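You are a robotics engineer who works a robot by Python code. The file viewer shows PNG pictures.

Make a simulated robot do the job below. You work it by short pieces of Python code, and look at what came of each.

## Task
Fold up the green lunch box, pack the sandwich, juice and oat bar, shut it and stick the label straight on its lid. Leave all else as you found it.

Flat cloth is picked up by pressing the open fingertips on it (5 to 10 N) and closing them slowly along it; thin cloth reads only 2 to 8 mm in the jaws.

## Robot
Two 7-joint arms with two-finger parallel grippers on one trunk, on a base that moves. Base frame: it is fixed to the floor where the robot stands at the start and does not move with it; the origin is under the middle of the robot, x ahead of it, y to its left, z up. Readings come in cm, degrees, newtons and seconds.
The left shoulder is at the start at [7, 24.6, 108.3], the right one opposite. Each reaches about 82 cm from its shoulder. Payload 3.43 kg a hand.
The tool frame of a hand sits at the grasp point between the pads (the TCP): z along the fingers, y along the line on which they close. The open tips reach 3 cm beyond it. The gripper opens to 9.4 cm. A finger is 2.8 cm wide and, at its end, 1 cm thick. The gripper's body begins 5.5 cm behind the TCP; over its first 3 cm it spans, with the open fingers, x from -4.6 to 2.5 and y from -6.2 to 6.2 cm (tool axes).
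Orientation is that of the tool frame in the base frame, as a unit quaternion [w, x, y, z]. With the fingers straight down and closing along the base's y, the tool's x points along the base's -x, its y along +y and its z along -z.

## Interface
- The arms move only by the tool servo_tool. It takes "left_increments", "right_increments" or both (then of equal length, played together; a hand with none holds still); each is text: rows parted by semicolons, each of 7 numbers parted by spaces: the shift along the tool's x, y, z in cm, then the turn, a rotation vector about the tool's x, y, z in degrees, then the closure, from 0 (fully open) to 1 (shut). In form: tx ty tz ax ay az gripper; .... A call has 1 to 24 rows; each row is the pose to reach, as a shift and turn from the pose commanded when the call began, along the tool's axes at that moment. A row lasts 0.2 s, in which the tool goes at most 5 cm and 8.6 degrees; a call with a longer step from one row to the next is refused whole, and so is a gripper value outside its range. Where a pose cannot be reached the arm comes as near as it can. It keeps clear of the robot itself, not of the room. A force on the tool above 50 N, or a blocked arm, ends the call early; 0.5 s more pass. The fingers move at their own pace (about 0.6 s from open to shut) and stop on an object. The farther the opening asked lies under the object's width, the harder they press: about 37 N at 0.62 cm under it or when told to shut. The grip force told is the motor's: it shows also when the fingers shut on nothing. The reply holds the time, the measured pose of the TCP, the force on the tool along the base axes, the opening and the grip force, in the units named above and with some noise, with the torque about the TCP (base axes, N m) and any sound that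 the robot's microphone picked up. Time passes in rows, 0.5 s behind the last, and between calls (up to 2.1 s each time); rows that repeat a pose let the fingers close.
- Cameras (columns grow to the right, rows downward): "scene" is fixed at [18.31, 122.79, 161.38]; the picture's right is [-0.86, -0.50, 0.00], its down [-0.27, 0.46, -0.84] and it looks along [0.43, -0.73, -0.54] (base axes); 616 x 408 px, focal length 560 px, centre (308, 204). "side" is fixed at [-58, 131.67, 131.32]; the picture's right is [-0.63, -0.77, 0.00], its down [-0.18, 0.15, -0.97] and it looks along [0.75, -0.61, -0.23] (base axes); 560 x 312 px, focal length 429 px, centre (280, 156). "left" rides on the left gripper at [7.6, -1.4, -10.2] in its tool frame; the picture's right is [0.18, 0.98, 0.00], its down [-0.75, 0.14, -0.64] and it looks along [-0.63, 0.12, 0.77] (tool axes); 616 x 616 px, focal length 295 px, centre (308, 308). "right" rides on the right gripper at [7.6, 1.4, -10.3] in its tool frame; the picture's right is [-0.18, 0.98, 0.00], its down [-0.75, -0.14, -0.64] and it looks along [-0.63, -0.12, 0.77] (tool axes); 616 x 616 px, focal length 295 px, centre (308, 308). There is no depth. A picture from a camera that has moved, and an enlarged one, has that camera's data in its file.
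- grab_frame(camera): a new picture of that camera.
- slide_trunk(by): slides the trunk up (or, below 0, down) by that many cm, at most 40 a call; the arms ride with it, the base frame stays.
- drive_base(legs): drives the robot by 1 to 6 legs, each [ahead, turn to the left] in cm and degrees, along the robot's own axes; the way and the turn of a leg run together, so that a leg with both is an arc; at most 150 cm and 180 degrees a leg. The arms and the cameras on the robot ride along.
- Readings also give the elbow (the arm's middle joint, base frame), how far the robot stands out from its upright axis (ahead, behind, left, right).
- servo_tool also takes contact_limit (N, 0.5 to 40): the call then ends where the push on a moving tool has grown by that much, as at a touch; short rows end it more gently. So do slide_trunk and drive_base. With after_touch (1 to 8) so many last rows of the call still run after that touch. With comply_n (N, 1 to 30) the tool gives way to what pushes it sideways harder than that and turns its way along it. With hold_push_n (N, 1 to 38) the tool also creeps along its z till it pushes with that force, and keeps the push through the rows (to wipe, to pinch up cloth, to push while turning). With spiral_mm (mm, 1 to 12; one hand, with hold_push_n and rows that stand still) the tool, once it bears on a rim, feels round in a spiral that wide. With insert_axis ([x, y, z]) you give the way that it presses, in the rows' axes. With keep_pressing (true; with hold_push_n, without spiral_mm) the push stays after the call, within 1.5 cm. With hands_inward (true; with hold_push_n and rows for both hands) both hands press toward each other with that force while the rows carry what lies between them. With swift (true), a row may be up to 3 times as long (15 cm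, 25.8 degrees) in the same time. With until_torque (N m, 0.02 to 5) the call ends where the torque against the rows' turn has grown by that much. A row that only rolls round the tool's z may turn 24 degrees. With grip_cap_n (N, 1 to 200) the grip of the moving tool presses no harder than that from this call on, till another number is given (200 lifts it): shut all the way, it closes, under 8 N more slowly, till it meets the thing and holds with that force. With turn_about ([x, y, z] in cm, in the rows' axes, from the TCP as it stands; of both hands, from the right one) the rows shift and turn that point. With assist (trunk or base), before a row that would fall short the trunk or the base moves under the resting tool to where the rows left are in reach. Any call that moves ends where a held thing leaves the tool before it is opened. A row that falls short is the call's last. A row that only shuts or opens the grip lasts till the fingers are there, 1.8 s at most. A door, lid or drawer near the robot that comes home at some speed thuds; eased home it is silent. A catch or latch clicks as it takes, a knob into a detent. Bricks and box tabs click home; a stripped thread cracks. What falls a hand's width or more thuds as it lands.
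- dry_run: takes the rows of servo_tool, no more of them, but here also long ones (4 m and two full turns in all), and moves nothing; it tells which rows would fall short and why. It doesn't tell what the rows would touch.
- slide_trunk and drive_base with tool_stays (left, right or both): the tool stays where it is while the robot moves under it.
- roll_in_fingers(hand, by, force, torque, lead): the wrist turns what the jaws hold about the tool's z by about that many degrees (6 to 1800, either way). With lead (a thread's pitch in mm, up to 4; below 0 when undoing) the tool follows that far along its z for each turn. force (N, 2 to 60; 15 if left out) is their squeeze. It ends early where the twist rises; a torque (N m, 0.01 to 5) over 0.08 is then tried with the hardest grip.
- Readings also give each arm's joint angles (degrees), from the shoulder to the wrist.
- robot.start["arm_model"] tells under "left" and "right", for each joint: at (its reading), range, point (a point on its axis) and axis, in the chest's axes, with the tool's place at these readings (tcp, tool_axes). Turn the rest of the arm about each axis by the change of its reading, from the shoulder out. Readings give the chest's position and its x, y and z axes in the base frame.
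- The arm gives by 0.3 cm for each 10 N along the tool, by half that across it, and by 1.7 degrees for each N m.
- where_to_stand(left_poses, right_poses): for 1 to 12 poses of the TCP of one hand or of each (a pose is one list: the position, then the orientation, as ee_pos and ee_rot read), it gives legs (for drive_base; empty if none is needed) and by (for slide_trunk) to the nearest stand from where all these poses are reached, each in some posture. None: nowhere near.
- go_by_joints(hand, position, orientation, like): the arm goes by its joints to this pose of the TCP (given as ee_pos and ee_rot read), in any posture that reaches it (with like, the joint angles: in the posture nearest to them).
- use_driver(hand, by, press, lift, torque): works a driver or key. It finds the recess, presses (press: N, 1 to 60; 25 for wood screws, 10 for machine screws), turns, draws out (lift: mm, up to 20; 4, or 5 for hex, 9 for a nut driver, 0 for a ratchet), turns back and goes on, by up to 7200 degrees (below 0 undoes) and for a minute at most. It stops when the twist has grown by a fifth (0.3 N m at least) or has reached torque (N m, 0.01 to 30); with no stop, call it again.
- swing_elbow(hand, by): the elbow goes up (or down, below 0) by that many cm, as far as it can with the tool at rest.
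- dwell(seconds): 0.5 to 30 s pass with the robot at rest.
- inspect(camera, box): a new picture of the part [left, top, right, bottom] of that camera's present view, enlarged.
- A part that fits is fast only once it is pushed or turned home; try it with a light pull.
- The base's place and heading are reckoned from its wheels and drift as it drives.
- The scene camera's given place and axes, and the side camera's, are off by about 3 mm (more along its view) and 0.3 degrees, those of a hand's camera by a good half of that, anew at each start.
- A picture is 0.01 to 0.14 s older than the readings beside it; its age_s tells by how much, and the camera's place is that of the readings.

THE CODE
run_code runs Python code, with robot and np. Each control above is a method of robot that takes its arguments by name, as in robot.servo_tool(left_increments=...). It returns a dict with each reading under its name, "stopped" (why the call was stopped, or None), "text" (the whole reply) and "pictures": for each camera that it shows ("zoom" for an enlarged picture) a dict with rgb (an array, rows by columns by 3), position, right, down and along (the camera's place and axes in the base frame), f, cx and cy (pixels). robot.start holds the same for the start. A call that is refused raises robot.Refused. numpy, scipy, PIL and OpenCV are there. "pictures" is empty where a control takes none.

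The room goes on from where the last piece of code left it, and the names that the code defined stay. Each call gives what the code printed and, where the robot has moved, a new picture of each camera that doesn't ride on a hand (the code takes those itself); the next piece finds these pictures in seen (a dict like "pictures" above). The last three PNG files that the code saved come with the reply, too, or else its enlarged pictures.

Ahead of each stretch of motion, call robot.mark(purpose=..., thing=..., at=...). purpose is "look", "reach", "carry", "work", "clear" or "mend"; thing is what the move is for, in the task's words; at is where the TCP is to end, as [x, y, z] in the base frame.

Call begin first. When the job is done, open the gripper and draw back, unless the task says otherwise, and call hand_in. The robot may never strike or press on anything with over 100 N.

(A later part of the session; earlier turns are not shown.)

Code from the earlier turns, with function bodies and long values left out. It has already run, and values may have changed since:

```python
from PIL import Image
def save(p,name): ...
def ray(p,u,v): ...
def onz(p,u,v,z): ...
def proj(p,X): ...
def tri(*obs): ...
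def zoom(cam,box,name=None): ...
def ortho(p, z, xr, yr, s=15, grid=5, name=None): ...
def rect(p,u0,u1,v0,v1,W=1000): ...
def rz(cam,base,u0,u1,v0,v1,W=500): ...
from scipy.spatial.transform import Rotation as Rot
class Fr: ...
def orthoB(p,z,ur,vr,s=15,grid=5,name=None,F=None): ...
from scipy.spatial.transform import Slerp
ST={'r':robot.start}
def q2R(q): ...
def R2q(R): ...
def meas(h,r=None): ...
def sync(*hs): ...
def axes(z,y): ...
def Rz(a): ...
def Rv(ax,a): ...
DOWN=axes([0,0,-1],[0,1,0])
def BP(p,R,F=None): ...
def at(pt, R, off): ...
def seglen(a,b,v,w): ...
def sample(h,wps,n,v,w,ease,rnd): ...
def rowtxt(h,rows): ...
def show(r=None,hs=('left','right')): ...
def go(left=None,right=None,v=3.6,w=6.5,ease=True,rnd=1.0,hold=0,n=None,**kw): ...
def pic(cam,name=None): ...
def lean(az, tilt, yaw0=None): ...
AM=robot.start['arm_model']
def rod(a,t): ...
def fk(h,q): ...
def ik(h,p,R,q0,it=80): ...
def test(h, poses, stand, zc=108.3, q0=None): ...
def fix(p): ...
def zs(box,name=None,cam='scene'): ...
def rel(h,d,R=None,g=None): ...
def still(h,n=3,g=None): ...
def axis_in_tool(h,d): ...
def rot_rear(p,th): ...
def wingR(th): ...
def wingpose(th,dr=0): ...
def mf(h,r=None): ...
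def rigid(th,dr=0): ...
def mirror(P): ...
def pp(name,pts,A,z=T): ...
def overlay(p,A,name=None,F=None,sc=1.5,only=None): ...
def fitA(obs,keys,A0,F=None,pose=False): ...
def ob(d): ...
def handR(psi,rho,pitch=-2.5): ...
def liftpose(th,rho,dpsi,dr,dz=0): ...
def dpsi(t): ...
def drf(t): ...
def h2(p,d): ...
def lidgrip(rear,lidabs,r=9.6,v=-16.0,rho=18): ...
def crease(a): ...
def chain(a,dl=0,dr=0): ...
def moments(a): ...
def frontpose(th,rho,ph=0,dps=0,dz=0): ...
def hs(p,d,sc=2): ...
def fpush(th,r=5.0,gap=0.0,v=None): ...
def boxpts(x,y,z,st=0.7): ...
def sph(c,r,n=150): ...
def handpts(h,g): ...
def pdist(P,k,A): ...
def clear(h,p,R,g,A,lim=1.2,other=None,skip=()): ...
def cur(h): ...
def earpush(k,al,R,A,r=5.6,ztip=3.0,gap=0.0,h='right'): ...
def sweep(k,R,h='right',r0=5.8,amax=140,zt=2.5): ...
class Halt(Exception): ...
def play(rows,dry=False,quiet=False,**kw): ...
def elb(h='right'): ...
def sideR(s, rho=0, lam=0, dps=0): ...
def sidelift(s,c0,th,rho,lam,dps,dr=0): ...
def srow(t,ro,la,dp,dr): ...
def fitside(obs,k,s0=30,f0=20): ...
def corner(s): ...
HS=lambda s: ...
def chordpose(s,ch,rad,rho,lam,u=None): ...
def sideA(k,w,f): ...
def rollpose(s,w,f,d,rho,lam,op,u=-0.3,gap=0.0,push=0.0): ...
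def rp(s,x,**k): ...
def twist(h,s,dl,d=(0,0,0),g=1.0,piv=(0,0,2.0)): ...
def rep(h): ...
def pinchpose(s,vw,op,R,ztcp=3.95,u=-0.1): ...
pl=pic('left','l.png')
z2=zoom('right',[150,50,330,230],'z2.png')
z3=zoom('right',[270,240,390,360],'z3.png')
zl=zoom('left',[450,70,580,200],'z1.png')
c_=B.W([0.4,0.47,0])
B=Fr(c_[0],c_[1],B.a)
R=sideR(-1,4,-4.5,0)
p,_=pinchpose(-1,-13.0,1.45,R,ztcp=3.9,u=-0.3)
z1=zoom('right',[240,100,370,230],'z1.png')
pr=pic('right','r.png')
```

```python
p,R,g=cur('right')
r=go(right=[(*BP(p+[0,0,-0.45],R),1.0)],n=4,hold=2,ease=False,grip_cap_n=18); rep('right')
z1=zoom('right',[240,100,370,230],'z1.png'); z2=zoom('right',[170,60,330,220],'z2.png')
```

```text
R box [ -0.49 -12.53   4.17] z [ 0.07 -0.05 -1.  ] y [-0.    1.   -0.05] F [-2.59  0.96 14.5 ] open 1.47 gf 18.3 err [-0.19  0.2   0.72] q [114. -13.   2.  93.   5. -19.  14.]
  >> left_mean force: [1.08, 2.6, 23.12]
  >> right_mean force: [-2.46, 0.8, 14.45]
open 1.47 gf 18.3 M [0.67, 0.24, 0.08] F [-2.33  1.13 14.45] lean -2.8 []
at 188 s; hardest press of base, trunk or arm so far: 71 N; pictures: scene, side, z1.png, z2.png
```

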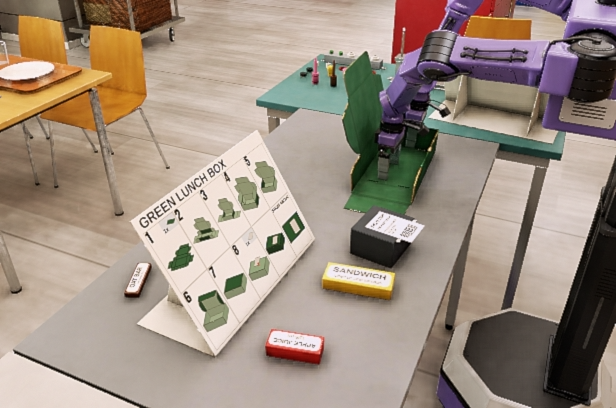

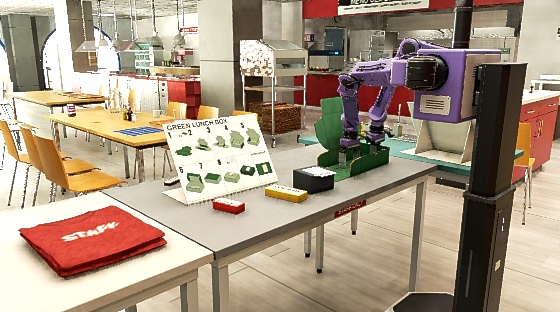

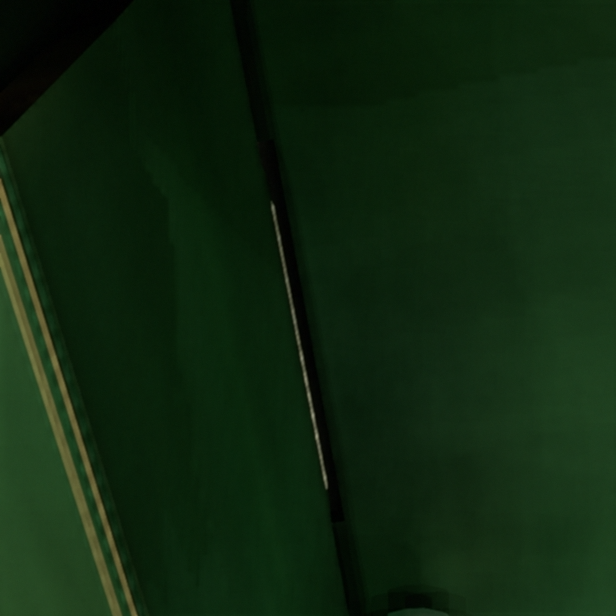

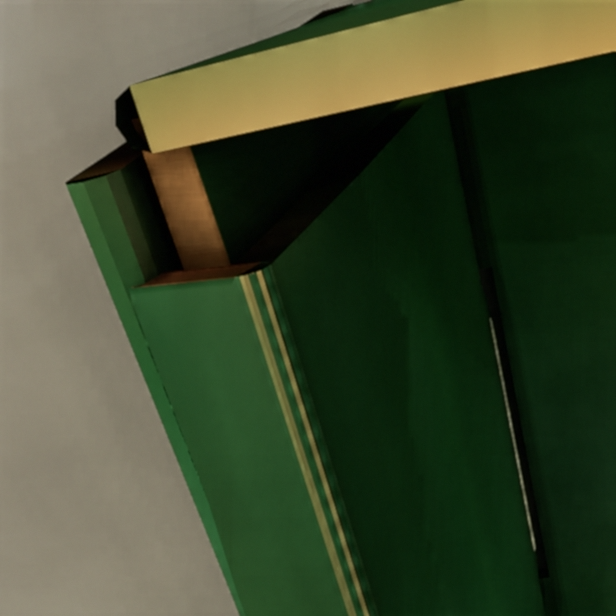

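```python
def bright(p,name,g=3.0):
    im=np.clip((np.asarray(p['rgb']).astype(float)/255)**0.6*255*g/2,0,255).astype(np.uint8); Image.fromarray(im).save(name)
za=zoom('right',[280,120,330,170]); zb=zoom('right',[285,170,335,220]); bright(za,'z1.png',3.4); bright(zb,'z2.png',3.4)
for n,uv in [('slot near',(274,140)),('slot far',(343,521)),('bead near',(272,202)),('bead far',(326,489))]: print(n,B.B(onz(z1,*uv,80.3)))
print(B.B(np.array(z1['position'])))
print(ST['r']['text'])
```

```text
slot near [ -6.05 -12.14   0.3 ]
slot far [ -2.62 -12.15   0.3 ]
bead near [ -5.59 -12.25   0.3 ]
bead far [ -2.98 -12.25   0.3 ]
[ -9.01 -10.66  13.63]
time: 188.2
left_ee_pos: [71.17, -14.67, 83.35]
left_ee_rot: [0.003, -0.045, 0.999, 0.002]
left_force: [1.4, 2.5, 24.2]
left_mean force: [1.08, 2.6, 23.12]
left_still pressing with: 24
left_moment: [0.07, 0.13, 0.02]
left_opening: 9.39
left_finger_force: 0.1
left_joint angles: [90.4, -2.5, 44.6, 66.2, -52.0, -57.9, 75.7]
left_elbow: [53.96, 4.92, 123.05]
right_ee_pos: [70.83, -32.47, 84.17]
right_ee_rot: [0.038, -0.071, 0.997, -0.022]
right_force: [-2.7, 0.6, 14.5]
right_mean force: [-2.46, 0.8, 14.45]
right_moment: [0.67, 0.24, 0.08]
right_opening: 1.47
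right_finger_force: 18.3
right_joint angles: [113.5, -13.0, 1.7, 93.2, 5.0, -18.9, 14.2]
right_elbow: [55.69, -34.11, 133.22]
right joints allow a turn about the tool's z of: [60.0, -250.0]
trunk travel left (down, up): [-82.8, 1.2]
robot x, y, heading: [20.23, -19.34, 5.1]
stands out: [56.5, 27.2, 31.2, 31.1]
chest position: [19.7, -19.14, 124.84]
chest axes: [[0.9962, 0.0874, 0.0039], [-0.0874, 0.9962, -0.0009], [-0.004, 0.0005, 1.0]]
hardest press of base, trunk or arm so far: 71 N
stops so far: 2
at 188 s; hardest press of base, trunk or arm so far: 71 N; pictures: z1.png, z2.png
```

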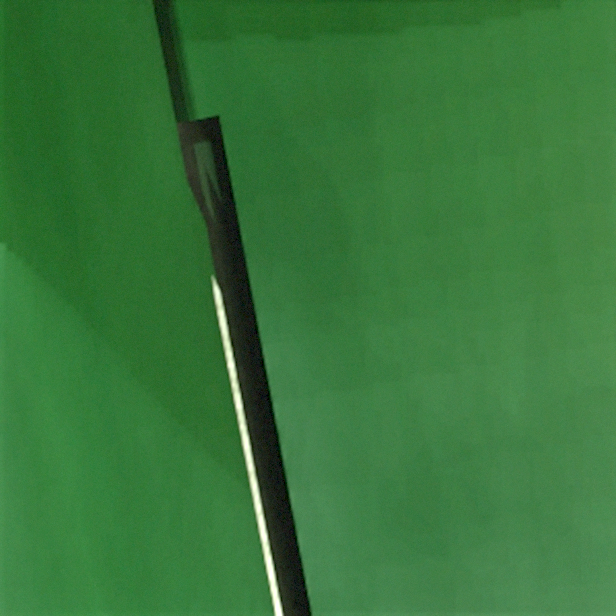

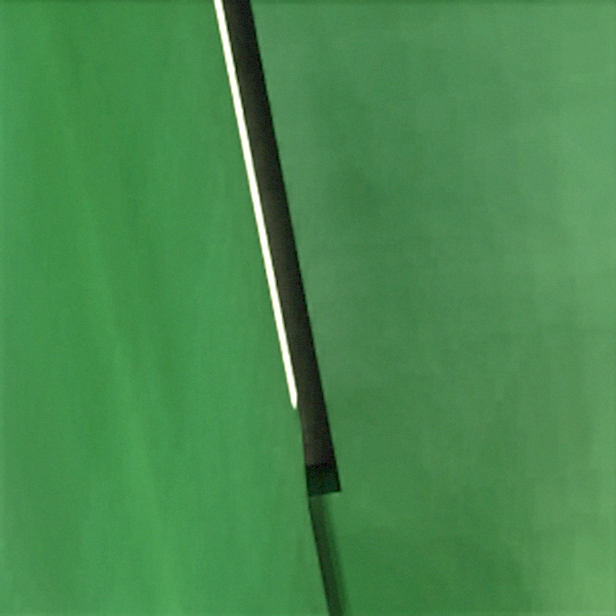

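```python
p,R,g=cur('right')
r=go(right=[(*BP(p+[0,0,-0.6],R),1.0)],n=4,hold=2,ease=False,grip_cap_n=14); rep('right')
z1=zoom('right',[240,100,370,230]); bright(z1,'z1.png',3); z2=zoom('right',[170,60,330,220],'z2.png')
```

```text
R box [ -0.45 -12.53   3.93] z [ 0.08 -0.05 -1.  ] y [-0.    1.   -0.05] F [-2.39  1.74 24.  ] open 1.53 gf 16.9 err [-0.15  0.2   1.08] q [113. -13.   2.  93.   5. -18.  14.]
  >> left_mean force: [2.73, 0.63, 22.27]
  >> right_mean force: [-3.1, 0.78, 23.51]
  >> heard: click, click
open 1.53 gf 16.9 M [0.65, 0.1, 0.02] F [-2.97  1.19 23.51] lean -2.8 ['heard: click, click']
at 190 s; hardest press of base, trunk or arm so far: 71 N; pictures: scene, side, z1.png, z2.png
```

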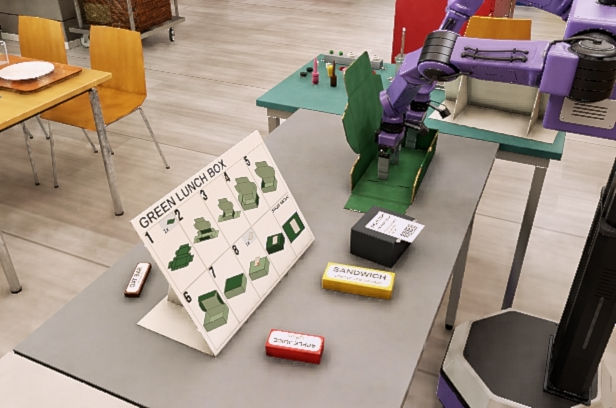

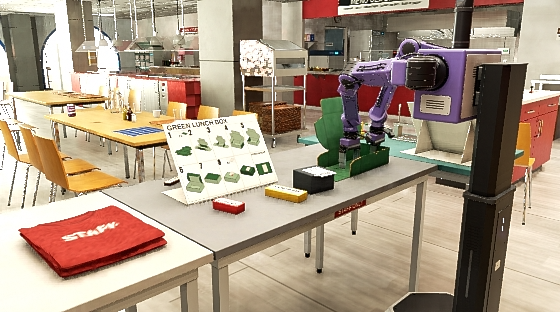

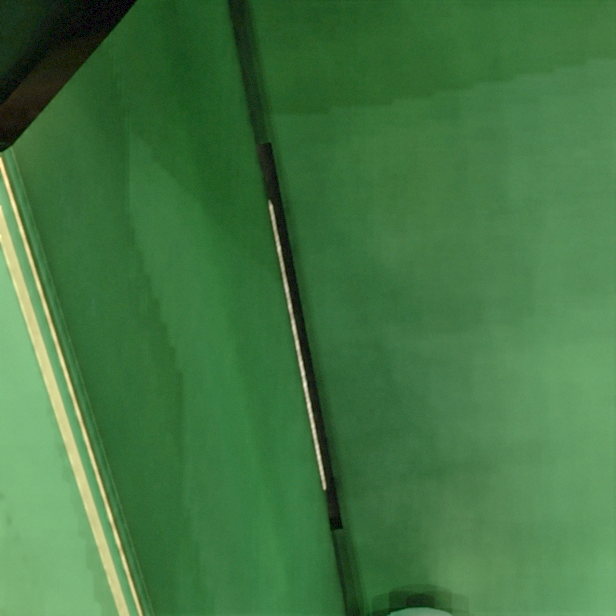

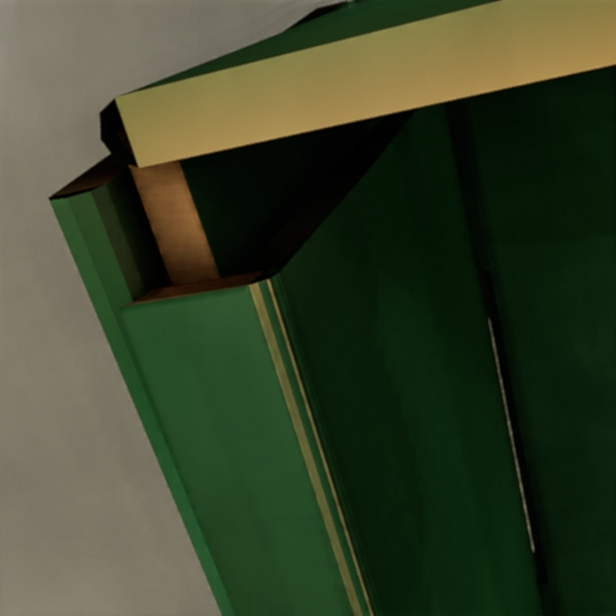

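```python
AS=sideA('R',90,180)
rr=ST['r']['robot x, y, heading']; sb=B.B([rr[0],rr[1],80]); stand=(sb[0],sb[1],rr[2]-B.a); print(stand)
zz=zs([320,40,450,230],'z1.png'); overlay(zz,AS,'o1.png',sc=1.3)
```

```text
(np.float64(-48.8436779958122), np.float64(7.332948788701942), np.float64(-2.6904973545962587))
at 190 s; hardest press of base, trunk or arm so far: 71 N; pictures: z1.png, o1.png
```

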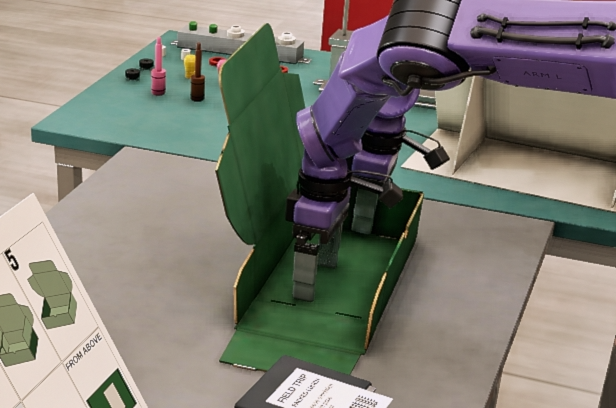

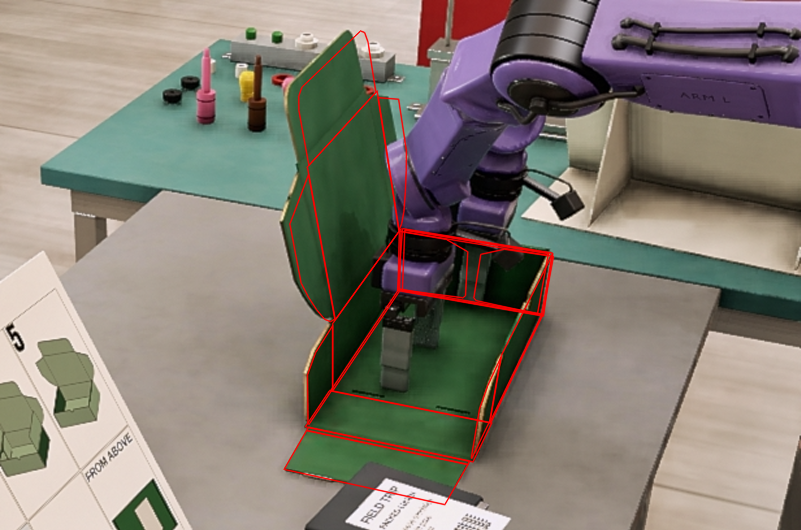

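```python
AS['lid']=-13
def toB(row): return B.B(row[0]),Rz(-B.a)*row[1],row[2]
def chk(paths,A=None,n=None,step=2,skip=(),lim=1.0,v=3.6,w=6.5,ease=True,rnd=1.0,dok=True):
    A=A or AS
    n=n or int(np.ceil(max(sample(h,x,None,v,w,ease,rnd) for h,x in paths.items())))
    rows={h:sample(h,x,n,v,w,ease,rnd) for h,x in paths.items()}
    r=ST['r']; Cm=np.array(r['chest axes']); Co=np.array(r['chest position'])
    q={h:np.array(r[h+'_joint angles'],float) for h in rows}
    for i in range(n):
        for h in rows:
            oh='left' if h=='right' else 'right'; o=toB(rows[oh][i]) if oh in rows else cur(oh)
            p,R,g=toB(rows[h][i]); s=''
            if dok:
                q[h],e,a,pts=ik(h,Cm@(rows[h][i][0]-Co),Rot.from_matrix(Cm)*rows[h][i][1],q[h],it=25)
                lm=AM[h]['lim']; mg=np.minimum(q[h]-lm[:,0],lm[:,1]-q[h])
                s='e%.1f/%.1f mg%.0f(j%d) elb%s'%(e,a,mg.min(),mg.argmin()+1,np.round(Cm.T@pts[3]+Co))
            if i%step==0 or i==n-1: print(i,h[0],np.round(p,1),'g%.2f'%g,clear(h,p,R,g,A,lim=lim,other=o,skip=skip),s)
    return n
RF=handR(-90,28,-10); print(RF.as_matrix().round(2), handR(90,28,10).as_matrix().round(2))
sw=sweep('efL',RF,h='left')
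for (p,R),al in zip(sw,(0,20,40,60,80,100,115,130,140)): print(al,p.round(1),clear('left',p,R,1,{**AS,'efL':al},other=(np.array([2.6,-5.5,3.35]),DOWN,0)))
test('left',sw,stand,zc=124.8)
RR=[handR(-90,37,-x) for x in np.linspace(15,23,9)]
sw2=[sweep('erL',RR[i],h='left',r0=7.6)[i] for i in range(9)]
for (p,R),al in zip(sw2,(0,20,40,60,80,100,115,130,140)): print(al,p.round(1),clear('left',p,R,1,{**AS,'efL':90,'erL':al},other=(np.array([2.6,-5.5,3.35]),DOWN,0)))
test('left',sw2,stand,zc=124.8)
```

```text
[[ 0.08  0.98  0.15]
 [ 0.88  0.   -0.47]
 [-0.46  0.17 -0.87]] [[ 0.08 -0.98  0.15]
 [-0.88  0.    0.47]
 [-0.46 -0.17 -0.87]]
0 [-11.2  18.7   5.9] fing-efL 0.8, hands 18.8
20 [-8.4 19.8  5.9] fing-efL -0.0, hands 18.4
40 [-6.4 19.6  5.9] fing-efL -0.0, hands 17.4
60 [-4.7 18.3  5.9] fing-efL -0.0, hands 15.7
80 [-3.5 16.5  5.9] fing-efL -0.0, hands 13.6
100 [-2.8 14.4  5.9] fing-efL 0.0, hands 11.4
115 [-2.8 12.9  5.9] fing-efL -0.1, hands 9.9
130 [-3.2 11.3  5.9] fing-efL -0.1, hands 8.6
140 [-3.7 10.3  5.9] fing-efL -0.1, hands 7.8
l [-11.2  18.7   5.9] err 0.0 0.0 q [  88.   56.   49.  123. -118.  -31.    0.] margin 21 j4 elbow [-22.  54.  42.] wrist [-14.  28.  22.]
l [-8.4 19.8  5.9] err 0.0 0.0 q [  87.   57.   52.  119. -107.  -31.  -12.] margin 25 j4 elbow [-22.  54.  42.] wrist [-11.  29.  22.]
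l [-6.4 19.6  5.9] err 0.0 0.0 q [  87.   55.   53.  115. -101.  -31.  -16.] margin 29 j4 elbow [-21.  53.  42.] wrist [-9. 28. 22.]
l [-4.7 18.3  5.9] err 0.0 0.0 q [ 88.  51.  53. 112. -98. -30. -17.] margin 32 j4 elbow [-20.  52.  42.] wrist [-8. 27. 22.]
l [-3.5 16.5  5.9] err 0.0 0.0 q [ 89.  46.  53. 108. -96. -29. -16.] margin 36 j4 elbow [-18.  50.  43.] wrist [-6. 25. 22.]
l [-2.8 14.4  5.9] err 0.0 0.0 q [ 89.  41.  52. 106. -96. -28. -13.] margin 38 j4 elbow [-17.  48.  43.] wrist [-6. 23. 22.]
l [-2.8 12.9  5.9] err 0.0 0.0 q [ 90.  38.  52. 105. -98. -28.  -9.] margin 39 j4 elbow [-16.  46.  43.] wrist [-6. 22. 22.]
l [-3.2 11.3  5.9] err 0.0 0.0 q [  89.   36.   53.  105. -101.  -29.   -5.] margin 39 j4 elbow [-15.  46.  43.] wrist [-6. 20. 22.]
l [-3.7 10.3  5.9] err 0.0 0.0 q [  87.   35.   55.  106. -103.  -30.   -1.] margin 38 j4 elbow [-15.  45.  42.] wrist [-7. 19. 22.]
0 [11.4 19.4  5.9] fing-erL 0.6, hands 17.2
20 [ 8.  20.3  5.9] fing-erL -0.1, hands 17.0
40 [ 5.5 19.9  5.9] fing-erL -0.0, hands 16.3
60 [ 4.  18.5  5.9] fing-erL -0.0, hands 14.9
80 [ 2.7 16.7  5.9] fing-erL -0.0, hands 13.1
100 [ 2.  14.7  5.9] fing-erL 0.0, hands 11.1
115 [ 2.1 13.2  5.9] fing-efL 0.7, fing-erL -0.1, hands 9.6
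130 [ 2.5 11.7  5.9] fing-efL 1.1, fing-erL -0.0, hands 8.1
140 [ 3.  10.8  5.9] fing-erL -0.0, body-efL 0.7, hands 7.2
l [11.4 19.4  5.9] err 0.0 0.0 q [ 74.  39.  73.  72. -45. -37. -76.] margin 62 j2 elbow [-17.  47.  37.] wrist [ 7. 31. 21.]
l [ 8.  20.3  5.9] err 0.0 0.0 q [ 78.  45.  66.  83. -48. -30. -75.] margin 61 j4 elbow [-18.  49.  39.] wrist [ 4. 32. 20.]
l [ 5.5 19.9  5.9] err 0.0 0.0 q [ 81.  47.  61.  90. -53. -23. -72.] margin 54 j4 elbow [-19.  50.  40.] wrist [ 1. 31. 20.]
l [ 4.  18.5  5.9] err 0.0 0.0 q [ 85.  46.  55.  94. -59. -17. -68.] margin 50 j4 elbow [-18.  50.  41.] wrist [-1. 30. 20.]
l [ 2.7 16.7  5.9] err 0.0 0.0 q [ 91.  41.  47.  97. -64.  -9. -62.] margin 47 j4 elbow [-17.  48.  43.] wrist [-2. 28. 20.]
l [ 2.  14.7  5.9] err 0.0 0.0 q [ 97.  34.  38.  99. -65.   0. -58.] margin 45 j4 elbow [-15.  45.  45.] wrist [-3. 26. 20.]
l [ 2.1 13.2  5.9] err 0.0 0.0 q [ 99.  28.  33.  99. -62.   6. -59.] margin 45 j4 elbow [-14.  42.  47.] wrist [-3. 25. 20.]
l [ 2.5 11.7  5.9] err 0.0 0.0 q [100.  24.  32.  97. -58.   8. -61.] margin 47 j2 elbow [-13.  40.  47.] wrist [-3. 23. 20.]
l [ 3.  10.8  5.9] err 0.0 0.0 q [100.  21.  32.  96. -56.  10. -63.] margin 44 j2 elbow [-13.  39.  47.] wrist [-3. 22. 20.]
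at 190 s; hardest press of base, trunk or arm so far: 71 N; pictures: none, as the robot has not moved
```

```python
sync()
pL,RL,_=cur('left'); pR,RRt,_=cur('right')
def slerp(Ra,Rb,t): return Slerp([0,1],Rot.concatenate([Ra,Rb]))([t])[0]
Lp=[(*BP(pL+[0,0,0.3],RL),0.0),(*BP([1.5,7.5,8.5],slerp(RL,RF,0.1)),0.5),(*BP([-4,15,13.0],slerp(RL,RF,0.5)),1.0),(*BP([-11.6,18.7,12.5],slerp(RL,RF,0.88)),1.0),(*BP(sw[0][0]+[-0.2,0,0],RF),1.0)]
Rp=[(*BP(pR+[0,0,0.3],sideR(-1,4,-2.5,0)),0.6),(*BP([0,-12.3,12.0],sideR(-1,1,0,0)),0.45),(*BP([2.6,-5.5,12.0],DOWN),0.0),(*BP([2.6,-5.5,3.75],DOWN),0.0)]
n=chk({'left':Lp,'right':Rp},step=1); print(n)
```

```text
0 l [2.  6.  5.5] g0.19 hands 5.8 e0.0/0.0 mg25(j2) elb[ 53.   7. 125.]
0 r [ -0.4 -12.5   4.3] g0.69 fing-base 0.8, fing-sR 0.8, fing-tR 0.8, fing-iR 0.8, hands 5.8 e0.0/0.0 mg12(j2) elb[ 55. -35. 134.]
1 l [1.5 7.1 7.4] g0.44 hands 6.8 e0.0/0.0 mg29(j2) elb[ 53.   9. 126.]
1 r [ -0.4 -12.5   5.4] g0.58 hands 6.8 e0.0/0.0 mg15(j2) elb[ 55. -36. 134.]
2 l [0.8 8.4 9. ] g0.56 hands 8.0 e0.0/0.0 mg34(j2) elb[ 53.  12. 128.]
2 r [ -0.3 -12.5   6.8] g0.55 hands 8.0 e0.0/0.0 mg18(j2) elb[ 55. -38. 135.]
3 l [-0.1  9.7  9.8] g0.65 hands 9.5 e0.0/0.0 mg38(j2) elb[ 52.  14. 129.]
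3 r [ -0.2 -12.4   8.4] g0.52 hands 9.5 e0.0/0.0 mg21(j2) elb[ 55. -39. 136.]
4 l [-1.2 11.1 10.7] g0.74 hands 10.9 e0.0/0.0 mg43(j2) elb[ 51.  16. 130.]
4 r [ -0.  -12.    9.9] g0.48 hands 10.9 e0.0/0.0 mg23(j2) elb[ 55. -40. 137.]
5 l [-2.3 12.6 11.6] g0.84 hands 12.3 e0.0/0.0 mg38(j4) elb[ 50.  18. 130.]
5 r [  0.3 -11.3  11. ] g0.44 fing-sR 1.0, fing-tR 1.0, hands 12.3 e0.0/0.0 mg25(j2) elb[ 55. -41. 138.]
6 l [-3.4 14.1 12.5] g0.94 hands 13.8 e0.0/0.0 mg32(j4) elb[ 49.  21. 131.]
6 r [  0.8 -10.1  11.8] g0.32 fing-sR 0.8, fing-tR 0.8, hands 13.8 e0.0/0.0 mg26(j2) elb[ 55. -41. 137.]
7 l [-4.8 15.3 12.9] g1.00 hands 14.9 e0.0/0.0 mg27(j4) elb[ 47.  23. 131.]
7 r [ 1.5 -8.5 11.9] g0.19 fing-sR 0.8, fing-tR 0.8, fing-iR 0.8, hands 14.9 e0.0/0.0 mg26(j2) elb[ 55. -41. 137.]
8 l [-6.4 16.2 12.8] g1.00 hands 15.5 e0.0/0.0 mg22(j4) elb[ 46.  25. 130.]
8 r [ 2.  -7.1 11.4] g0.07 fing-erR 0.7, fing-sR 0.5, fing-tR 0.3, fing-iR 0.3, hands 15.5 e0.0/0.0 mg27(j2) elb[ 56. -41. 136.]
9 l [-8.  17.  12.7] g1.00 hands 16.7 e0.0/0.0 mg18(j4) elb[ 44.  27. 129.]
9 r [ 2.4 -6.1 10.5] g0.00 fing-erR 0.6, fing-sR 0.8, fing-tR 0.2, fing-iR 0.2, hands 16.7 e0.0/0.0 mg27(j2) elb[ 56. -41. 134.]
10 l [-9.5 17.7 12.6] g1.00 hands 17.5 e0.0/0.0 mg15(j4) elb[ 43.  28. 129.]
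10 r [ 2.6 -5.6  9.2] g0.00 fing-tR 0.7, fing-iR 0.7, hands 17.5 e0.0/0.0 mg27(j2) elb[ 57. -41. 133.]
11 l [-10.8  18.3  12.2] g1.00 hands 18.1 e0.0/0.0 mg13(j4) elb[ 41.  30. 128.]
11 r [ 2.6 -5.5  7.7] g0.00 fing-erR 0.8, fing-sR 1.0, fing-tR 0.3, fing-iR 0.3, hands 18.1 e0.0/0.0 mg28(j2) elb[ 57. -42. 131.]
12 l [-11.4  18.6  10.6] g1.00 hands 18.6 e0.0/0.0 mg14(j4) elb[ 41.  30. 126.]
12 r [ 2.6 -5.5  6.2] g0.00 fing-erR 0.7, fing-sR 1.0, fing-tR 0.3, fing-iR 0.3, hands 18.6 e0.0/0.0 mg29(j2) elb[ 57. -42. 130.]
13 l [-11.4  18.7   8.3] g1.00 hands 18.9 e0.0/0.0 mg17(j4) elb[ 41.  30. 124.]
13 r [ 2.6 -5.5  4.8] g0.00 fing-erR 0.7, fing-sR 1.0, fing-tR 0.3, fing-iR 0.3, hands 18.9 e0.0/0.0 mg29(j2) elb[ 58. -42. 128.]
14 l [-11.4  18.7   5.9] g1.00 hands 19.0 e0.0/0.0 mg21(j4) elb[ 41.  30. 123.]
14 r [ 2.6 -5.5  3.8] g0.00 fing-base 0.4, fing-erR 0.7, fing-sR 1.0, fing-tR 0.3, fing-iR 0.3, fing-table 0.8, hands 19.0 e0.0/0.0 mg30(j2) elb[ 58. -42. 127.]
15
at 190 s; hardest press of base, trunk or arm so far: 71 N; pictures: none, as the robot has not moved
```

```python
robot.mark(purpose='clear',thing='green lunch box: right wall',at=list(B.W([-0.4,-12.4,4.5])))
r=play({'right':[(*BP(pR+[0,0,0.6],sideR(-1,4,-1.5,0)),0.6),(*BP(pR+[0,0.1,1.2],sideR(-1,4,-0.5,0)),0.6)]},grip_cap_n=200); rep('right')
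sync('right'); pR,RRt,_=cur('right'); print(pR)
z1=zoom('right',[240,100,370,230]); bright(z1,'z1.png',3)
```

```text
R box [ -0.13 -12.55   4.02] z [ 0.06 -0.04 -1.  ] y [ 0.01  1.   -0.04] F [0.45 0.34 0.3 ] open 3.73 gf 0.1 err [ 0.32 -0.12 -1.11] q [113. -12.   2.  93.   5. -20.  14.]
open 3.73 gf 0.1 M [-0.02, 0.0, 0.0] F [0.45 0.34 0.3 ] lean -2.2 []
[ -0.13 -12.55   4.02]
at 191 s; hardest press of base, trunk or arm so far: 71 N; pictures: scene, side, z1.png
```

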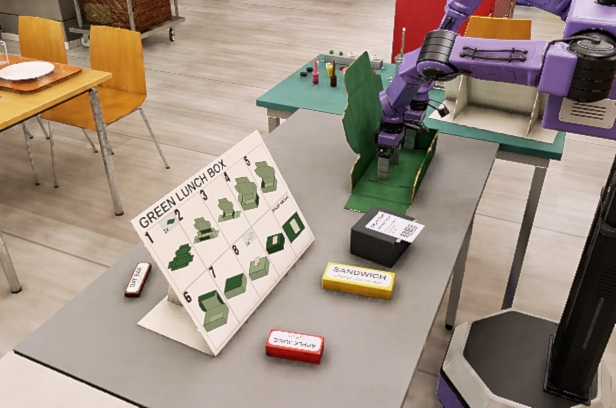

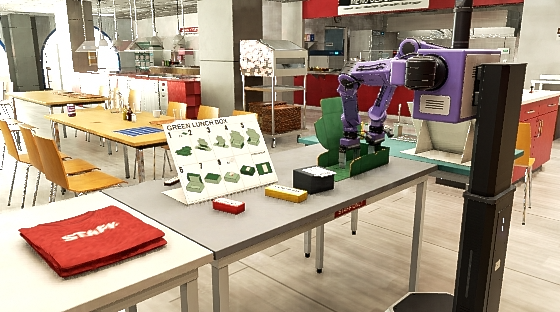

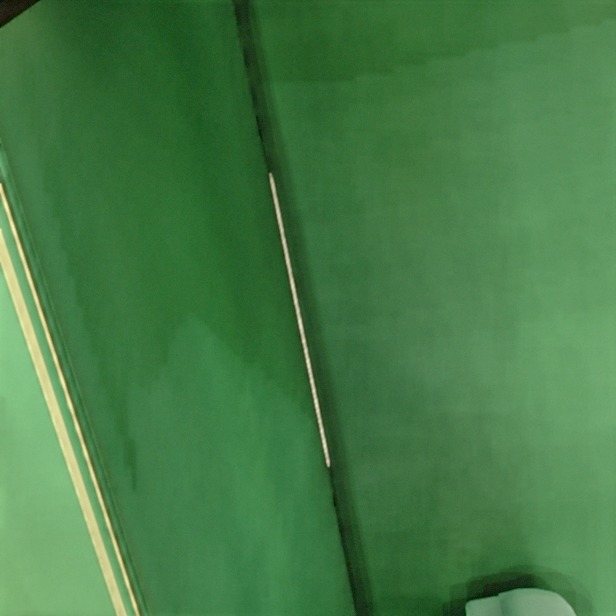

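```python
for n,uv in [('bead near',(271,174)),('bead far',(328,466))]: print(n,B.B(onz(z1,*uv,80.3)))
print(B.B(np.array(z1['position'])))
za=zoom('right',[280,115,330,165]); zb=zoom('right',[285,170,335,220]); bright(za,'z1.png',3.4); bright(zb,'z2.png',3.4); z2=zoom('right',[130,30,330,230],'z3.png')
print(ST['r']['text'])
```

```text
bead near [ -5.49 -12.14   0.3 ]
bead far [ -2.9  -12.14   0.3 ]
[ -8.57 -10.77  13.68]
time: 191.1
left_ee_pos: [71.18, -14.67, 83.35]
left_ee_rot: [0.002, -0.046, 0.999, 0.0]
left_force: [-1.8, 2.6, 24.2]
left_still pressing with: 24
left_moment: [0.03, 0.14, 0.07]
left_opening: 9.39
left_finger_force: 0.0
left_joint angles: [90.6, -2.4, 44.6, 66.6, -51.9, -57.8, 75.8]
left_elbow: [54.37, 5.34, 122.79]
right_ee_pos: [71.19, -32.44, 84.02]
right_ee_rot: [0.033, -0.064, 0.997, -0.017]
right_force: [0.4, 0.4, 0.3]
right_moment: [-0.02, 0.0, 0.0]
right_opening: 3.73
right_finger_force: 0.1
right_joint angles: [113.2, -11.8, 2.1, 92.6, 5.3, -19.6, 14.0]
right_elbow: [55.92, -34.57, 133.0]
right joints allow a turn about the tool's z of: [80.0, -240.0]
trunk travel left (down, up): [-82.8, 1.2]
robot x, y, heading: [20.23, -19.34, 5.1]
stands out: [56.6, 27.2, 31.2, 31.0]
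chest position: [19.88, -19.13, 124.71]
chest axes: [[0.9962, 0.0875, 0.0027], [-0.0875, 0.9962, -0.0004], [-0.0027, 0.0002, 1.0]]
hardest press of base, trunk or arm so far: 71 N
stops so far: 2
at 191 s; hardest press of base, trunk or arm so far: 71 N; pictures: z1.png, z2.png, z3.png
```

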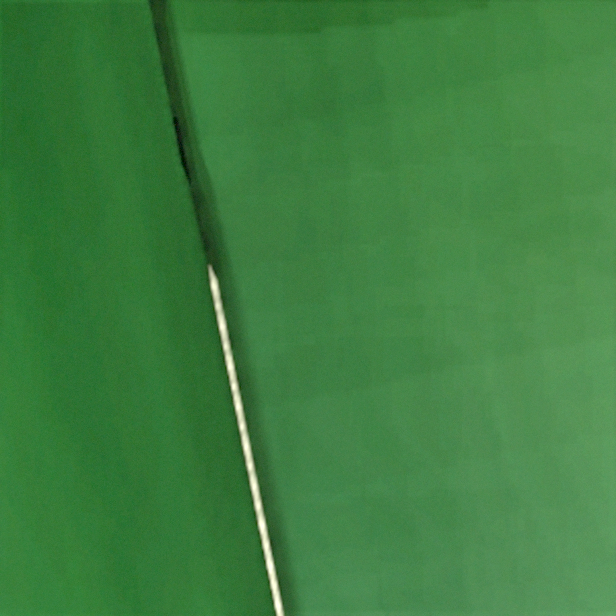

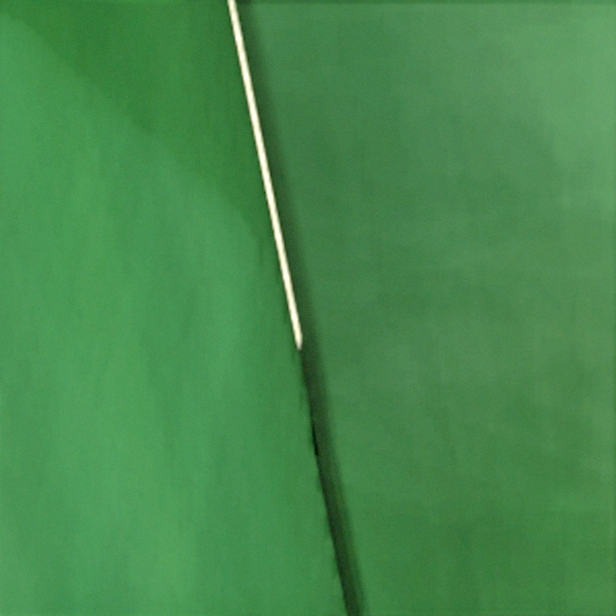

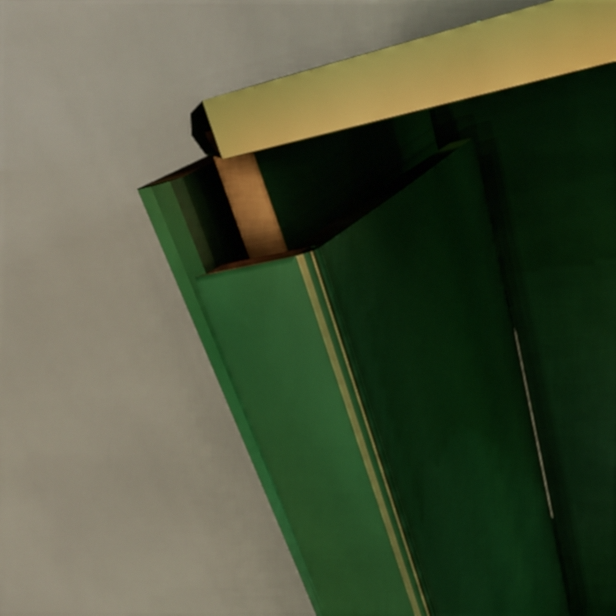

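```python
sync(); pL,RL,_=cur('left'); pR,RRt,_=cur('right')
Lp=[(*BP(pL+[0,0,1.0],RL),0.0),(*BP([1.5,7.5,8.5],slerp(RL,RF,0.1)),0.5),(*BP([-4,15,13.3],slerp(RL,RF,0.5)),1.0),(*BP([-11.8,18.7,13.0],slerp(RL,RF,0.88)),1.0),(*BP(sw[0][0]+[-0.3,0,0],RF),1.0)]
Rp=[(*BP([0,-12.4,12.6],sideR(-1,1,0,0)),0.5),(*BP([2.6,-4.7,12.6],DOWN),0.1),(*BP([2.6,-4.7,3.6],DOWN),0.0)]
robot.mark(purpose='reach',thing='green lunch box: front left ear (right hand holds the base)',at=list(B.W(sw[0][0])))
r=go(left=Lp,right=Rp,n=17)
sync()
r=play({'right':still('right',3)},hold_push_n=22,keep_pressing=True)
pl=pic('left','l.png'); overlay(pl,AS,'o1.png')
```

```text
L box [-11.35  18.59   4.82] z [ 0.15 -0.47 -0.87] y [ 0.99 -0.01  0.17] F [-0.67  0.29  0.4 ] open 0.0 gf 28.8 err [ 0.11 -0.06 -1.11] q [ 100.   44.   32.  122. -137.  -20.   24.]
R box [ 2.3  -4.79  3.61] z [ 0.    0.01 -1.  ] y [-0.    1.    0.01] F [-0.31 -0.06 -0.2 ] open 9.32 gf 0.1 err [-0.3  -0.09  0.01] q [107. -15.   8.  78.   2. -33.  28.]
R box [ 2.45 -4.72  3.26] z [ 0.  0. -1.] y [-0.  1.  0.] F [-3.68 -0.3  24.7 ] open 9.31 gf 0.0 err [0. 0. 0.] q [106. -15.   8.  77.   2. -34.  28.]
  >> left_mean force: [0.14, 0.07, -0.02]
  >> right_mean force: [-1.43, -0.6, 11.43]
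at 197 s; hardest press of base, trunk or arm so far: 71 N; pictures: scene, side, l.png, o1.png
```

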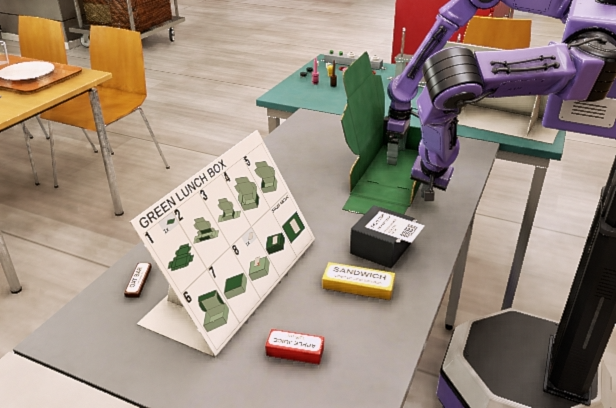

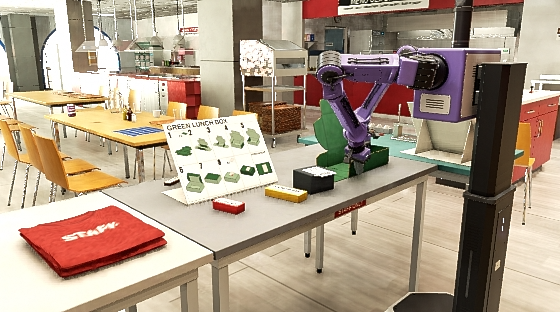

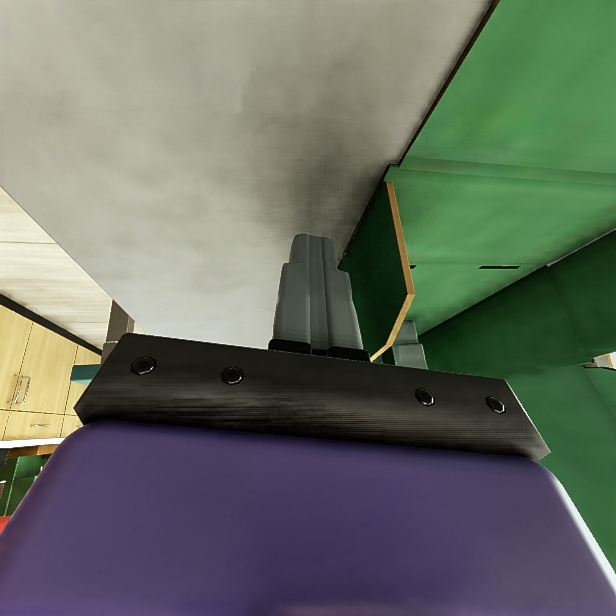

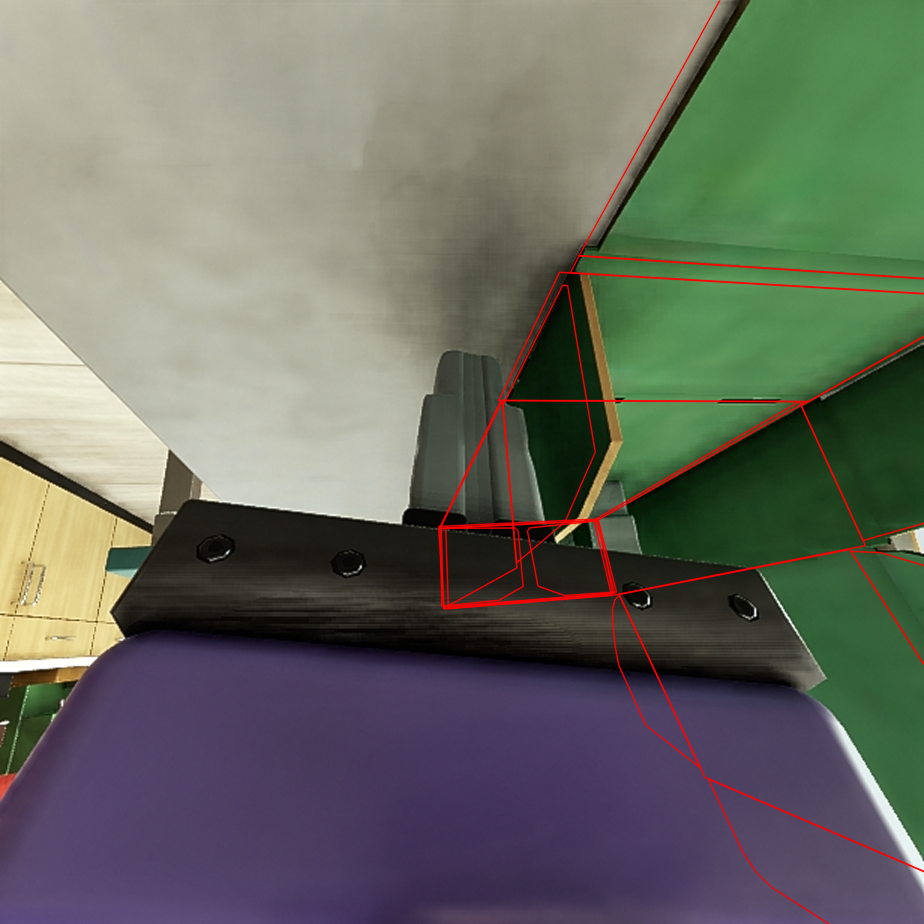

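```python
pr=pic('right'); overlay(pr,AS,'o2.png')
obs=hs(pl,[('iL',(-8.15,21.25),(601,247)),('base',(2.7,12.15),(721,401)),('base',(6.1,12.15),(779,402)),('base',(-2.7,12.15),(626,400)),('efL',(-14.4,20.5),(621,440)),('efL',(-8.95,20.5),(590,275))],1.5)
A,G=fitA(obs,['front','efL'],AS,pose=True); print(B.B([G.x,G.y,80]),G.a-B.a)
overlay(pl,A,'o1.png',F=G)
```

```text
{'front': np.float64(87.2), 'efL': np.float64(0.1)} res [ 0.5 -1.9  0.6  0.3  0.2 -0.5 -1.   1.2  0.   3.  -0.2  0.1] (np.float64(70.34), np.float64(-19.33), np.float64(8.57))
[0.8  0.55 0.  ] 0.7813435530297106
at 197 s; hardest press of base, trunk or arm so far: 71 N; pictures: o2.png, o1.png
```

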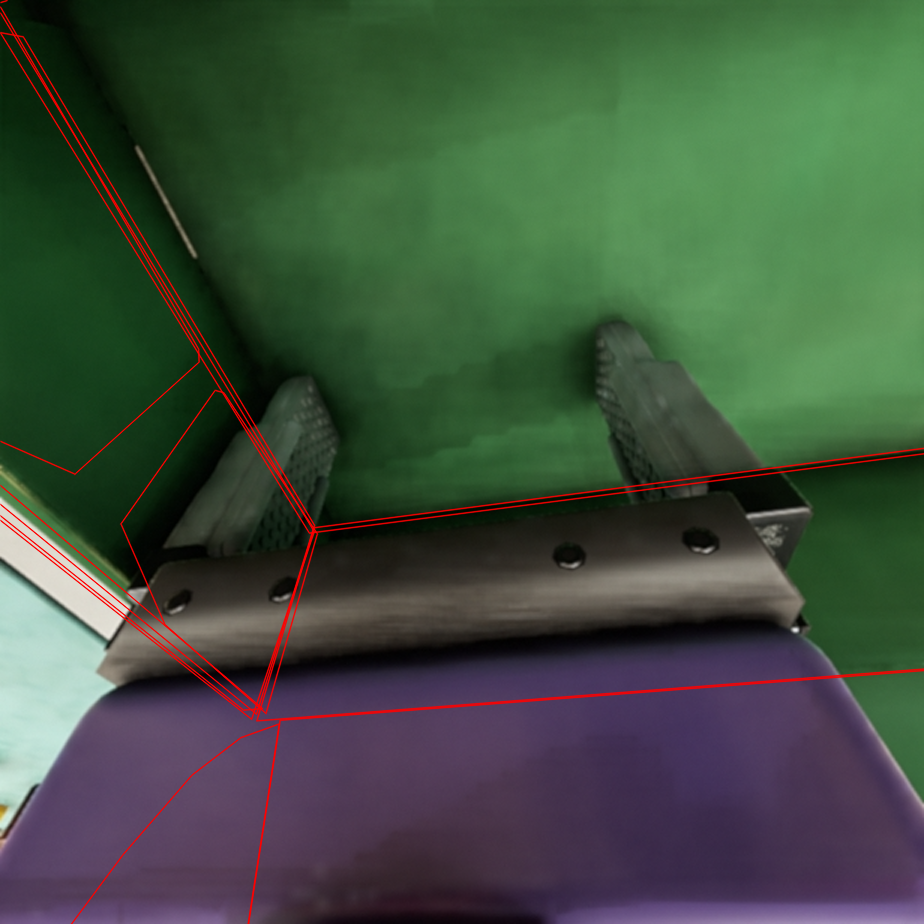

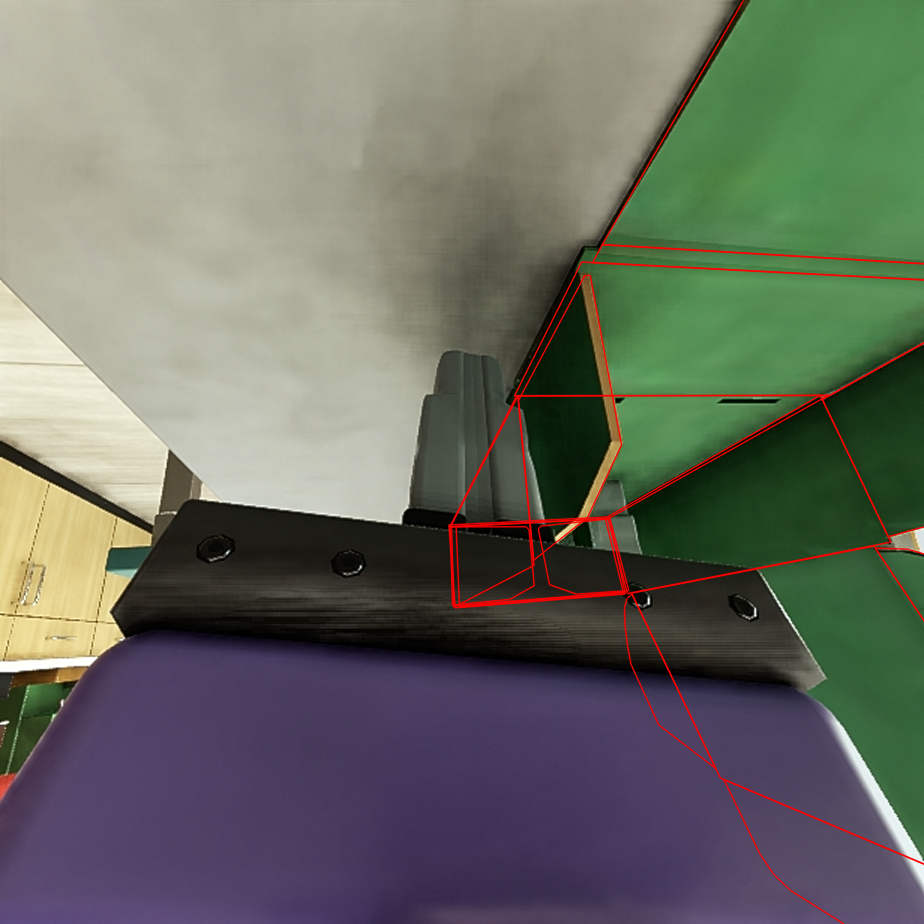

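```python
B=G; AS=A; AS['efL']=0
zd=zs([335,185,435,275],'z1.png'); zd2=zs([280,150,350,200],'z2.png',cam='side')
```

```text
at 197 s; hardest press of base, trunk or arm so far: 71 N; pictures: z1.png, z2.png
```

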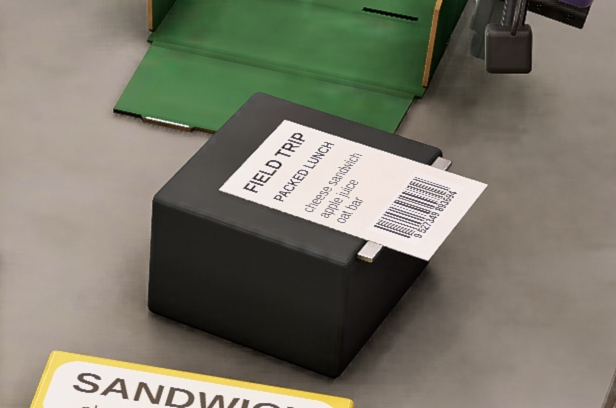

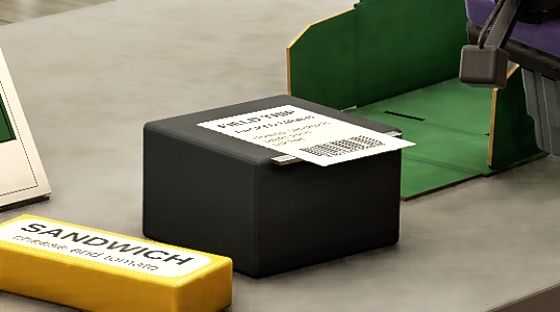

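```python
LAB=[]
for n,a,b in [('lab far-left',(219,189),(196,124)),('lab far-right',(284,119),(289,105)),('lab near-right',(489,184),(416,144)),('lab near-left',(429,260),(325,166))]:
    X,e=tri((zd,*a),(zd2,*b)); LAB.append(X); print(n,X.round(2),np.round(e,2),B.B(X).round(1))
for n,a in [('top far-left',(152,198)),('top far-right',(255,91)),('top near-left',(352,262)),('top near-right',(443,151))]:
    X=onz(zd,*a,87.5); print(n,X.round(1),B.B(X).round(1))
print(onz(zd,148,308,80).round(1),onz(zd,338,378,80).round(1))
DISP=np.array([onz(zd,*a,87.5) for a in [(152,198),(255,91),(443,151),(352,262)]])
def dispdist(h,p,R,g):
    H=np.concatenate([R.apply(v)+p for v in handpts(h,g).values()]); W=B.W(H)
    def bd(lo,hi): return np.linalg.norm(np.maximum(0,np.maximum(lo-W,W-hi)),axis=1).min()
    L=np.array(LAB); return min(bd(np.r_[DISP[:,:2].min(0),80],np.r_[DISP[:,:2].max(0),87.7]),bd(L.min(0),L.max(0)+[0,0,0.2]))
sw=sweep('efL',RF,h='left'); sw2=[sweep('erL',RR[i],h='left',r0=7.6)[i] for i in range(9)]
tr=[(sw[5][0]+[0.3,0,0],RF),(sw[4][0]+[1.0,0.8,0.2],RF),(np.array([4.5,24.0,7.0]),slerp(RF,RR[0],0.4)),(np.array([11.6,24.5,6.5]),RR[0])]
for p,R in tr+sw2[:3]: print(p.round(1),clear('left',p,R,1,{**AS,'efL':90}),'disp %.1f'%dispdist('left',p,R,1))
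n=chk({'left':[(*BP(p,R),1) for p,R in sw[1:]+tr+sw2[:1]]},A={**AS,'efL':90},skip=('efL',),step=1,v=2.6)
```

```text
lab far-left [60.44 24.24 87.61] [0.05 0.05] [-3.3 44.6  7.6]
lab far-right [60.31 16.44 87.52] [0.07 0.07] [-4.6 36.9  7.5]
lab near-right [48.75 16.94 87.6 ] [0.01 0.01] [-15.9  39.1   7.6]
lab near-left [49.03 24.39 87.49] [0.07 0.07] [-14.6  46.4   7.5]
top far-left [63.1 26.6 87.5] [-0.3 46.5  7.5]
top far-right [62.8 14.8 87.5] [-2.4 34.9  7.5]
top near-left [52.2 26.6 87.5] [-11.1  48.1   7.5]
top near-right [51.9 15.1 87.5] [-13.1  36.8   7.5]
[63.3 26.  80. ] [52.4 26.3 80. ]
[-2.5 14.4  5.9] fing-efL -0.1 disp 6.6
[-2.5 17.3  6.1]  disp 4.2
[ 4.5 24.   7. ]  disp 3.1
[11.6 24.5  6.5]  disp 7.4
[11.4 19.4  5.9] fing-erL 0.6 disp 8.9
[ 8.  20.3  5.9] fing-erL -0.1 disp 5.4
[ 5.5 19.9  5.9] fing-erL 1.0 disp 3.1
0 l [-10.4  18.9   5.3] g1.00 hands 17.9 e0.0/0.0 mg25(j4) elb[ 44.  27. 127.]
1 l [-8.7 19.3  5.7] g1.00 hands 17.5 e0.0/0.0 mg27(j4) elb[ 44.  27. 127.]
2 l [-6.7 19.2  5.9] g1.00 hands 16.6 e0.0/0.0 mg30(j4) elb[ 46.  26. 128.]
3 l [-4.8 18.   5.9] g1.00 hands 14.9 e0.0/0.0 mg34(j4) elb[ 47.  24. 129.]
4 l [-3.5 15.8  5.9] g1.00 hands 12.5 e0.0/0.0 mg38(j4) elb[ 49.  22. 128.]
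5 l [-3.1 13.2  5.9] g1.00 hands 9.8 e0.0/0.0 mg40(j4) elb[ 50.  20. 128.]
6 l [-3.2 11.7  5.9] g1.00 hands 8.4 e0.0/0.0 mg40(j4) elb[ 50.  20. 127.]
7 l [-2.9 13.2  5.9] g1.00 hands 9.8 e0.0/0.0 mg40(j4) elb[ 50.  21. 128.]
8 l [-2.3 16.2  6.1] g1.00 hands 12.7 e0.0/0.0 mg40(j4) elb[ 48.  23. 128.]
9 l [-0.9 18.7  6.3] g1.00 hands 15.1 e0.0/0.0 mg42(j4) elb[ 46.  25. 126.]
10 l [ 1.3 20.9  6.6] g1.00 hands 17.2 e0.0/0.0 mg46(j4) elb[ 45.  27. 125.]
11 l [ 3.4 22.8  6.8] g1.00 hands 19.2 e0.0/0.0 mg51(j4) elb[ 43.  28. 123.]
12 l [ 5.9 23.9  6.9] g1.00 hands 20.4 e0.0/0.0 mg57(j4) elb[ 43.  28. 122.]
13 l [ 8.4 24.3  6.7] g1.00 fing-erL 0.8, hands 21.1 e0.0/0.0 mg64(j4) elb[ 44.  27. 120.]
14 l [10.4 24.   6.5] g1.00 hands 21.3 e0.0/0.0 mg68(j2) elb[ 45.  26. 119.]
15 l [11.3 22.8  6.3] g1.00 hands 20.5 e0.0/0.0 mg65(j2) elb[ 45.  25. 118.]
16 l [11.5 21.1  6.1] g1.00 fing-erL 0.9, hands 19.0 e0.0/0.0 mg63(j2) elb[ 46.  24. 118.]
17 l [11.4 19.4  5.9] g1.00 fing-erL 0.6, hands 17.5 e0.0/0.0 mg61(j2) elb[ 47.  23. 118.]
at 197 s; hardest press of base, trunk or arm so far: 71 N; pictures: none, as the robot has not moved
```

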